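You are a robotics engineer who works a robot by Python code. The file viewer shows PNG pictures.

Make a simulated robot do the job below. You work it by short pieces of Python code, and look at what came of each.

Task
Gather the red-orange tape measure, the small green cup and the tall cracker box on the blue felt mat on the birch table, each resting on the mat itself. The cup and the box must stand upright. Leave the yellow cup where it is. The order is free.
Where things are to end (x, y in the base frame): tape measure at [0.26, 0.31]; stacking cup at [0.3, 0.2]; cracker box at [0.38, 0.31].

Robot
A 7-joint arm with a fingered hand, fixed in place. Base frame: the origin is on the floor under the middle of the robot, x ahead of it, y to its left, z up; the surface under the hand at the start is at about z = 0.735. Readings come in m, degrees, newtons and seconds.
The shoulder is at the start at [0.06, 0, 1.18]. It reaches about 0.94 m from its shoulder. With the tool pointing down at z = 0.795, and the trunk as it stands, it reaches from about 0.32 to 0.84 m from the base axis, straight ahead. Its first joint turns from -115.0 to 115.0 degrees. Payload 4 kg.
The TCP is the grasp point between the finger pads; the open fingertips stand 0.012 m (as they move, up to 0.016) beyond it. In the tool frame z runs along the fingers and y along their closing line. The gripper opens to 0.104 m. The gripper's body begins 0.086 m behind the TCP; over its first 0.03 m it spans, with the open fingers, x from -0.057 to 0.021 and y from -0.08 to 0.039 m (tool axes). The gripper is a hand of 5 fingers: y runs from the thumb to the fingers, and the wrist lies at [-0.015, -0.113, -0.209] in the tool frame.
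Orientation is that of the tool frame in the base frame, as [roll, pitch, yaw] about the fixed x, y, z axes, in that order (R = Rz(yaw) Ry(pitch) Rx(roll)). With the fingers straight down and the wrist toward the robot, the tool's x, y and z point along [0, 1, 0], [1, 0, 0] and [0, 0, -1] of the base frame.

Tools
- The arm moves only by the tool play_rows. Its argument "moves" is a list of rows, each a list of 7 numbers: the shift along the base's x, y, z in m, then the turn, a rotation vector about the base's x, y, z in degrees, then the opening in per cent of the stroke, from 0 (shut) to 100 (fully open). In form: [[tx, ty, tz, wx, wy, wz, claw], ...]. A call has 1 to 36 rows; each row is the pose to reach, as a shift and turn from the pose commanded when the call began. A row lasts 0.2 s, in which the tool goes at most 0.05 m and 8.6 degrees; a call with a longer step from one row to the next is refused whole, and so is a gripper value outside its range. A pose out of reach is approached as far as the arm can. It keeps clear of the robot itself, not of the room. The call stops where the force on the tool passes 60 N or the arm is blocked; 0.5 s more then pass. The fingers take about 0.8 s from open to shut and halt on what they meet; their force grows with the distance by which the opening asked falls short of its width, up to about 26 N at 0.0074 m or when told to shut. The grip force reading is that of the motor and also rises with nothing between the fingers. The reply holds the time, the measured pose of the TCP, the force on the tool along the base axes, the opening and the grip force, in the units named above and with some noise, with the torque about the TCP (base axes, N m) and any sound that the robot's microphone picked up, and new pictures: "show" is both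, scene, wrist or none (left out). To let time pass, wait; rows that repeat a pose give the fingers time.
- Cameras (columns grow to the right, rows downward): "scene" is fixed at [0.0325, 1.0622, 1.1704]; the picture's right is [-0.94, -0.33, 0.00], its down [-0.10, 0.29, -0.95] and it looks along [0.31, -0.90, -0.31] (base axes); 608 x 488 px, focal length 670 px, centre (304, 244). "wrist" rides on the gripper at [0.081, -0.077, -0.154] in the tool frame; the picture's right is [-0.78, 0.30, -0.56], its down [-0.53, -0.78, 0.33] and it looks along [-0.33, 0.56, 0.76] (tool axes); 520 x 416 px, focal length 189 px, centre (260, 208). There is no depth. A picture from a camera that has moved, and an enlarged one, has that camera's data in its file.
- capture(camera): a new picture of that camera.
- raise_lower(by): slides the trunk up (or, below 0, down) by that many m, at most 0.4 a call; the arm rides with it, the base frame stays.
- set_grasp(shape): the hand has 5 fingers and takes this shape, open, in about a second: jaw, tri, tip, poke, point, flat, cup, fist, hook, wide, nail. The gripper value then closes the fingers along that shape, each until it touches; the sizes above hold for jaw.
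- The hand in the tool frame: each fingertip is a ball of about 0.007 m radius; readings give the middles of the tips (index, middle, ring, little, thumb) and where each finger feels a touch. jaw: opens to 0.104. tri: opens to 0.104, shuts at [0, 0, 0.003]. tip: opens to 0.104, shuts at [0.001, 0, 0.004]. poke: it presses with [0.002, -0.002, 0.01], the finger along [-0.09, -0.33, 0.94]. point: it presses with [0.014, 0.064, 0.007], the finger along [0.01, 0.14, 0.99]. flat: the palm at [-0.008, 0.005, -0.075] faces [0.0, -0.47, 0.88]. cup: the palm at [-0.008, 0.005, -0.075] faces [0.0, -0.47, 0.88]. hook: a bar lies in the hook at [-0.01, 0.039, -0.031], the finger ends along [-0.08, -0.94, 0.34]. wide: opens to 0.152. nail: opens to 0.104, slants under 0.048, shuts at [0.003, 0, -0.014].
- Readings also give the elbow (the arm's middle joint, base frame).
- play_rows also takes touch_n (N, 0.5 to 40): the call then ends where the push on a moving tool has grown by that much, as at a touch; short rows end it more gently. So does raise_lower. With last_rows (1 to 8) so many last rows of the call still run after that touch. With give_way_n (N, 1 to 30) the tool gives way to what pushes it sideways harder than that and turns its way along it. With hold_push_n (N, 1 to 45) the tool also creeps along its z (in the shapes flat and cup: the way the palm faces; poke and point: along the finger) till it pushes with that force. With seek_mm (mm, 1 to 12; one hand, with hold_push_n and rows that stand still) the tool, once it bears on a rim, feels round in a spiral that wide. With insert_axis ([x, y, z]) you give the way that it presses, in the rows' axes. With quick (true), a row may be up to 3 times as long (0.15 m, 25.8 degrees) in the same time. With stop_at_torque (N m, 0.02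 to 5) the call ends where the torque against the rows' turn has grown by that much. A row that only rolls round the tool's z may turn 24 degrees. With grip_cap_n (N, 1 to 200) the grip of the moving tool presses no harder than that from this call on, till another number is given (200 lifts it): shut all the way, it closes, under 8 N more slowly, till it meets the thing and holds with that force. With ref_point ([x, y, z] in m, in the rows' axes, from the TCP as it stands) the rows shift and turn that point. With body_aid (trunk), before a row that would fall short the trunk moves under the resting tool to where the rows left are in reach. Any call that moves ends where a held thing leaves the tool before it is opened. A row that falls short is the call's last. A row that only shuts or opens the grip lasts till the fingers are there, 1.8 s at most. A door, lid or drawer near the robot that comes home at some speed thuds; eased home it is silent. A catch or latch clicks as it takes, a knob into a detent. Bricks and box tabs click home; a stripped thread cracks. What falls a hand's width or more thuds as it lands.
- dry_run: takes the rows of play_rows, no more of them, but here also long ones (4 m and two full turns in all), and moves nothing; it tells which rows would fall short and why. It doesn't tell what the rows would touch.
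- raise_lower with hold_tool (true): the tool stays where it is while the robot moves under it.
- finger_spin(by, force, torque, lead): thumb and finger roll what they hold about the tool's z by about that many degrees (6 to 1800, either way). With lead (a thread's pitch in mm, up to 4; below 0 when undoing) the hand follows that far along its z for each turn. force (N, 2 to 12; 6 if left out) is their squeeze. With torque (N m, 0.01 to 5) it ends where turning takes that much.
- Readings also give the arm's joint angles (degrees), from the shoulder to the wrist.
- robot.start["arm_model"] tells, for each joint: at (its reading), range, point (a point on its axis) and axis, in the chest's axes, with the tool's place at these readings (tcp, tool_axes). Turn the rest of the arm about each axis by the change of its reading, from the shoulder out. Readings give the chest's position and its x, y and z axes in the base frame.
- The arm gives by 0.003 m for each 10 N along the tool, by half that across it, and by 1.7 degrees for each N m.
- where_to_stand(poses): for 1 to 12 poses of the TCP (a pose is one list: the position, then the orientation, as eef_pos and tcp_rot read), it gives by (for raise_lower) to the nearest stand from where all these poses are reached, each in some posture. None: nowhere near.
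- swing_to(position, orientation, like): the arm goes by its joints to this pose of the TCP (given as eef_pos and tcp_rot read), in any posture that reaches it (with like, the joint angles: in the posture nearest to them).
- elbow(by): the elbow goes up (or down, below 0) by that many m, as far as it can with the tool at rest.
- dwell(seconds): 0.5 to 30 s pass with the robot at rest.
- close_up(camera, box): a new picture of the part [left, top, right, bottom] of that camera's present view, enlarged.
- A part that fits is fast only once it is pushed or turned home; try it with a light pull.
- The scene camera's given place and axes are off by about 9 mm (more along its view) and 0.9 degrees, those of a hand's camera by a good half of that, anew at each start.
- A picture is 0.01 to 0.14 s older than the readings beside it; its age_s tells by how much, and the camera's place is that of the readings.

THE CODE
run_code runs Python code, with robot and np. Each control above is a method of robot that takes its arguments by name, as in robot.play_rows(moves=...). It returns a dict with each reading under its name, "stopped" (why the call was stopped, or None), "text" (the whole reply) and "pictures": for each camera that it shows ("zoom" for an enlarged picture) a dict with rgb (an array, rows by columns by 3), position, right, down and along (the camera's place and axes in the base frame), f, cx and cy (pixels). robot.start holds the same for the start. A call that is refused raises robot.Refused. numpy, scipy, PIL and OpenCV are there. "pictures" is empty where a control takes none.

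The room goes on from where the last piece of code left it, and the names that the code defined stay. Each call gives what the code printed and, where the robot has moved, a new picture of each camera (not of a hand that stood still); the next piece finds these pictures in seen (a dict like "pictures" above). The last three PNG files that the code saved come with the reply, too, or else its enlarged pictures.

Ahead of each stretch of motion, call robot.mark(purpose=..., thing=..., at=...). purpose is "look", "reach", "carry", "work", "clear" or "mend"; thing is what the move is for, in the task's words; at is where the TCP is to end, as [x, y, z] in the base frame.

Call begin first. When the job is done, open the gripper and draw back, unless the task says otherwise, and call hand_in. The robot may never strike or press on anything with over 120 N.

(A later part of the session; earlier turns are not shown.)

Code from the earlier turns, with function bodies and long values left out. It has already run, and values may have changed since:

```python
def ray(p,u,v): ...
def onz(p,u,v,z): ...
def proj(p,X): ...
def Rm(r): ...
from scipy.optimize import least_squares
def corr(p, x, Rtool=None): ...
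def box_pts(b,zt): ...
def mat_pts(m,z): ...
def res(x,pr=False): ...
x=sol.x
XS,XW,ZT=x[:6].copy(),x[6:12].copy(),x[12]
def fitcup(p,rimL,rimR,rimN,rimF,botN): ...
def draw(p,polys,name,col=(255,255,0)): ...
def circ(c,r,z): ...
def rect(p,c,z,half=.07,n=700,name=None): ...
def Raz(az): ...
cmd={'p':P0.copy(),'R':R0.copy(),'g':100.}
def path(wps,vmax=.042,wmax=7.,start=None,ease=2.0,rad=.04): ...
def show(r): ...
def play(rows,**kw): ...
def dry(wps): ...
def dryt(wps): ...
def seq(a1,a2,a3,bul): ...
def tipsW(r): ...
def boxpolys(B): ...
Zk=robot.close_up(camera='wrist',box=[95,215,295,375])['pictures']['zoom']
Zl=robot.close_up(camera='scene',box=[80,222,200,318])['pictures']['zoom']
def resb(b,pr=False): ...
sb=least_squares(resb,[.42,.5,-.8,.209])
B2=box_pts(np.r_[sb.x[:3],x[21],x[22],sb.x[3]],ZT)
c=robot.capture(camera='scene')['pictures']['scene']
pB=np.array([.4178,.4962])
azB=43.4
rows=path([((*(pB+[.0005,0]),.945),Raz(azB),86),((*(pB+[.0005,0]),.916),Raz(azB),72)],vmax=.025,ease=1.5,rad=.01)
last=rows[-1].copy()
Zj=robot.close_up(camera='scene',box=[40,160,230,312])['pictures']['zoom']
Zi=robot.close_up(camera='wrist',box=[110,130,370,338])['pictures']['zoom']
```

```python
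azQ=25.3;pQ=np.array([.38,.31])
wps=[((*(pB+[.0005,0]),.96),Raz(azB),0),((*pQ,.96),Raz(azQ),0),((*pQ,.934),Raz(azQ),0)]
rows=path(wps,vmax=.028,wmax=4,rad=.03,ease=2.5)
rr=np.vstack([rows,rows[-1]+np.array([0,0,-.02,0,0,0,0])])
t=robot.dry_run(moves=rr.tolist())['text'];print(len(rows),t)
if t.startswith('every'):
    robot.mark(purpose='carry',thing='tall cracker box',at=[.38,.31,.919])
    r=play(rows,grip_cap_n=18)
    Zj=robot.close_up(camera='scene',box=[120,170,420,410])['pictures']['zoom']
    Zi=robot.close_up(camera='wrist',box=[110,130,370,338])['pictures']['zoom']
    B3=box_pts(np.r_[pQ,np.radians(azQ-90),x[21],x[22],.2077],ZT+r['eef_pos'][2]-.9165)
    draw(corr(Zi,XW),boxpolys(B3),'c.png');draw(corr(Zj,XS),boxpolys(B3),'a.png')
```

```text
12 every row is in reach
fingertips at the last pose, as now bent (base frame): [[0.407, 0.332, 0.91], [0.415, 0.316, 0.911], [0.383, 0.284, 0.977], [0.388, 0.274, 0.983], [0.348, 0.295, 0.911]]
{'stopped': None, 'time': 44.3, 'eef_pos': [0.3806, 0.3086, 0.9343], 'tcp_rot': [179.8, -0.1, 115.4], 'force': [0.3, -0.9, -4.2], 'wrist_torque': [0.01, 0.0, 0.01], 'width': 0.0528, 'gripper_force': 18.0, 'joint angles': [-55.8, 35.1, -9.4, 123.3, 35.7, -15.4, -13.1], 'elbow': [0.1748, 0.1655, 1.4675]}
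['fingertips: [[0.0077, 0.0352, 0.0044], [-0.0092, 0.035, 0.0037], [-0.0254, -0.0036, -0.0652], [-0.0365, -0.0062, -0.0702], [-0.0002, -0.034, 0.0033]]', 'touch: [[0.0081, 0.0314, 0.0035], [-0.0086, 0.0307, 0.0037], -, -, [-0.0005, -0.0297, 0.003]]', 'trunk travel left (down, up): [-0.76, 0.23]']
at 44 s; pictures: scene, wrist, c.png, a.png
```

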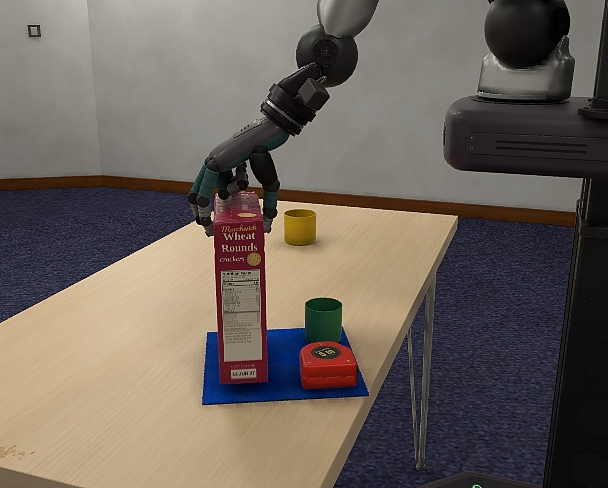

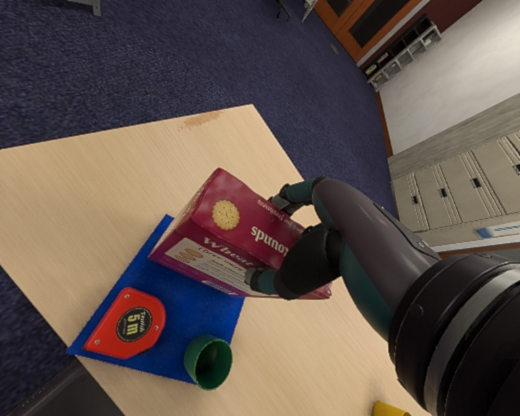

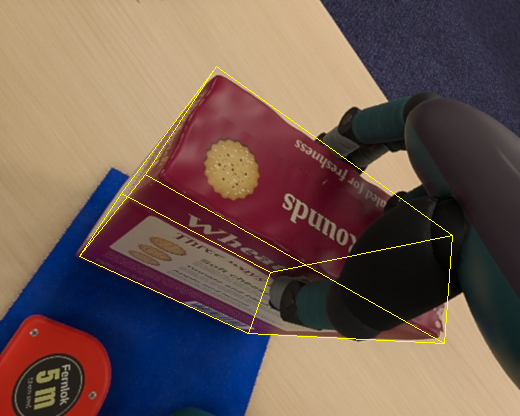

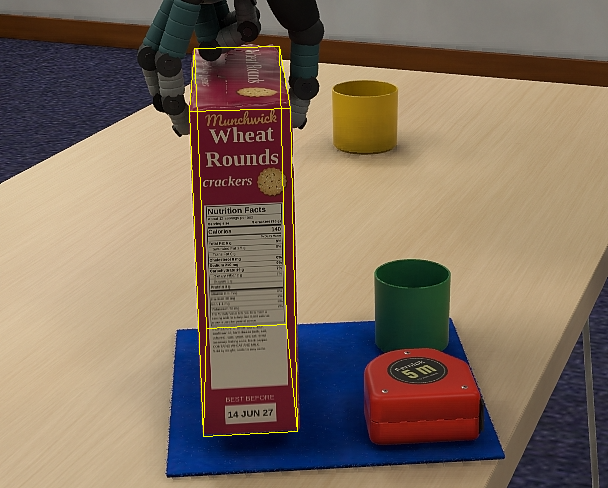

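```python
r=play([[0,0,-d,0,0,0,0] for d in (.005,.009,.012,.015,.017,.019,.021,.023)],touch_n=4.0)
Zj=robot.close_up(camera='scene',box=[190,300,380,420])['pictures']['zoom']
```

```text
{'stopped': "stopped in row 7: the force on the tool changed by as much as was asked; the commanded pose now lies on the row's line, as far along as the tool got", 'time': 46.1, 'eef_pos': [0.38, 0.3117, 0.9212], 'tcp_rot': [179.9, -0.1, 115.3], 'force': [-0.5, 0.1, -2.9], 'wrist_torque': [0.01, -0.03, 0.0], 'width': 0.0528, 'gripper_force': 18.2, 'joint angles': [-54.7, 37.6, -7.7, 122.9, 34.7, -17.5, -11.8], 'elbow': [0.1819, 0.1723, 1.4595]}
['fingertips: [[0.0091, 0.0352, 0.0044], [-0.0092, 0.035, 0.0037], [-0.0254, -0.0036, -0.0652], [-0.0365, -0.0062, -0.0702], [0.0007, -0.034, 0.0028]]', 'touch: [[0.009, 0.0309, 0.0036], [-0.0094, 0.0308, 0.0042], -, -, [0.0012, -0.0295, 0.0036]]', 'trunk travel left (down, up): [-0.761, 0.229]']
at 46 s; pictures: scene, wrist, 116_zoom.png
```

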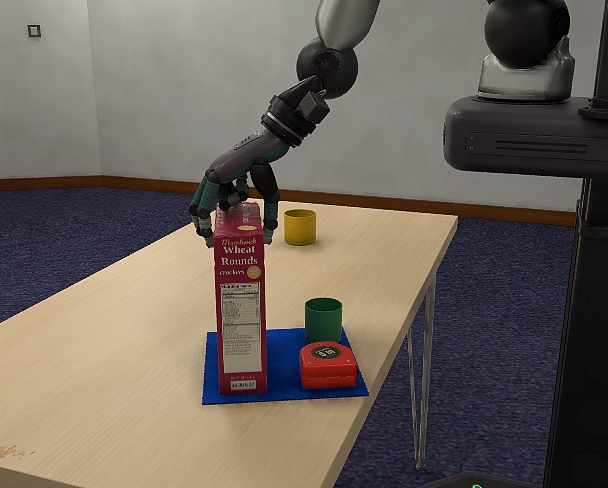

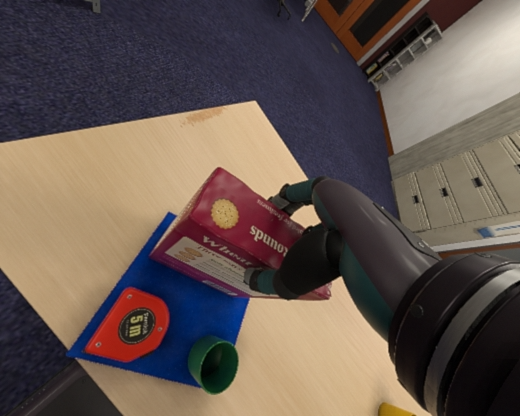

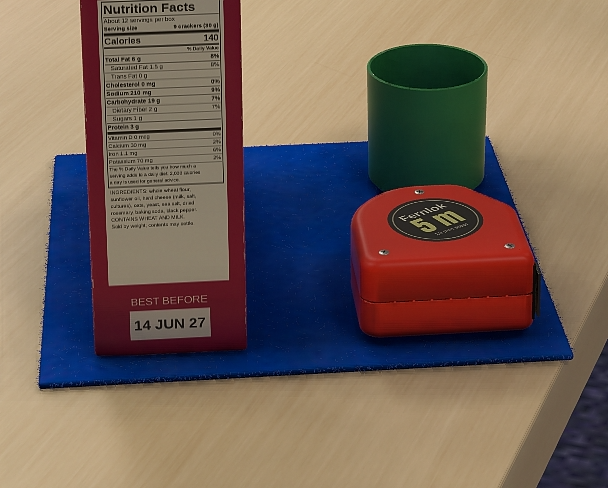

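```python
r=play([[0,0,-.002,0,0,0,0],[0,0,-.002,0,0,0,85]])
if r['width']>.08 and not r['stopped']:
    p=cmd['p'].copy();cmd['R']=Raz(azQ)
    rows=path([((p[0],p[1],.99),Raz(azQ),90),((p[0]+.01,p[1]-.03,1.04),Raz(azQ),100)],vmax=.035,rad=.03)
    t=robot.dry_run(moves=rows.tolist())['text'];print(t)
    if t.startswith('every'):
        robot.mark(purpose='clear',thing='tall cracker box',at=[p[0]+.01,p[1]-.03,1.04])
        r=play(rows)
Zj=robot.close_up(camera='scene',box=[120,180,420,420])['pictures']['zoom']
Zi=robot.close_up(camera='wrist',box=[40,200,310,416])['pictures']['zoom']
B3=box_pts(np.r_[pQ,np.radians(azQ-90),x[21],x[22],.2077],ZT+.003)
M=mat_pts(x[13:18],ZT+.003)
polys=boxpolys(B3)+[[M[k] for k in((1,1),(1,-1),(-1,-1),(-1,1),(1,1))],circ((.3,.2),.0268,ZT+.0587),circ((.26,.31),.019,ZT+.039),circ((.4991,-.2613),.0354,ZT+.0631)]
draw(corr(Zi,XW),polys,'c.png');draw(corr(Zj,XS),polys,'a.png')
```

```text
{'stopped': None, 'time': 47.8, 'eef_pos': [0.3796, 0.3085, 0.9206], 'tcp_rot': [179.7, 0.1, 115.5], 'force': [-1.5, -0.2, 4.7], 'wrist_torque': [-0.06, -0.14, -0.05], 'width': 0.0881, 'gripper_force': 0.1, 'joint angles': [-54.9, 37.7, -7.7, 123.0, 34.8, -18.0, -11.8], 'elbow': [0.1832, 0.177, 1.4582]}
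['fingertips: [[0.009, 0.0527, 0.0039], [-0.0081, 0.0519, 0.0044], [-0.0261, -0.0079, -0.0522], [-0.036, -0.0075, -0.0634], [-0.0008, -0.0516, 0.003]]', 'touch: [[0.0097, 0.0415, -0.0272], -, [-0.0285, 0.0184, -0.028], -, -]', 'trunk travel left (down, up): [-0.761, 0.229]']
every row is in reach
fingertips at the last pose, as now bent (base frame): [[0.432, 0.31, 1.035], [0.44, 0.294, 1.035], [0.393, 0.254, 1.091], [0.397, 0.243, 1.102], [0.342, 0.257, 1.036]]
{'stopped': None, 'time': 49.6, 'eef_pos': [0.3874, 0.2779, 1.0389], 'tcp_rot': [179.8, -0.2, 115.4], 'force': [0.0, -0.1, -0.2], 'wrist_torque': [0.01, -0.01, -0.01], 'width': 0.0987, 'gripper_force': 0.0, 'joint angles': [-83.3, 20.9, -45.7, 125.2, 42.6, 5.3, -22.3], 'elbow': [0.0737, 0.1221, 1.5096]}
['fingertips: [[0.0088, 0.0581, 0.0026], [-0.0085, 0.0588, 0.0044], [-0.0247, -0.0069, -0.0551], [-0.0364, -0.0077, -0.0618], [-0.0002, -0.0588, 0.0025]]', 'trunk travel left (down, up): [-0.761, 0.229]']
at 50 s; pictures: scene, wrist, c.png, a.png
```

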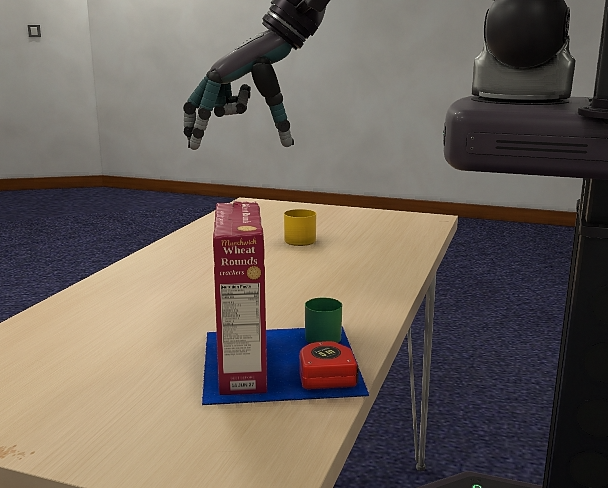

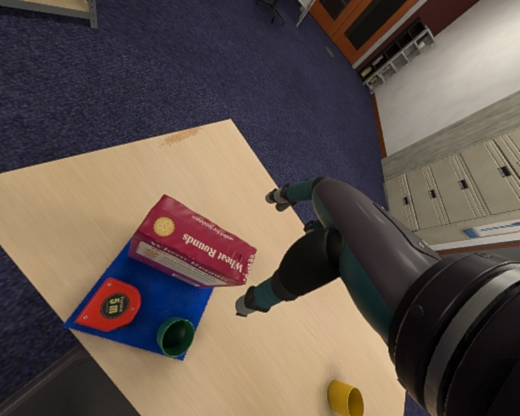

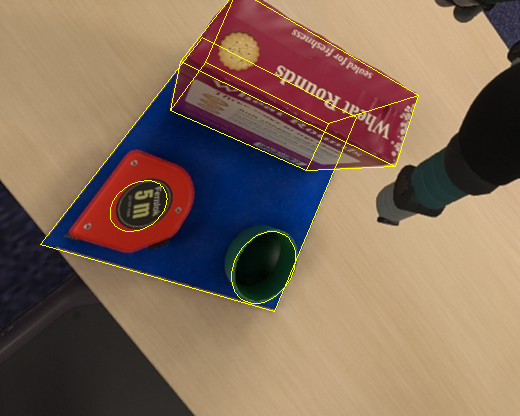

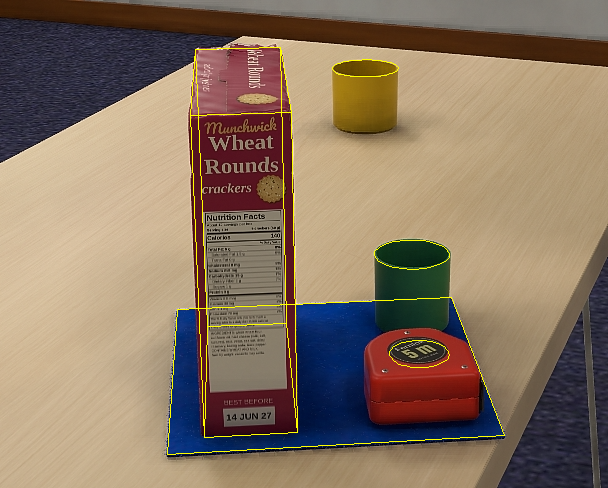

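Request:
hand_in()

```text
Handed in.
```

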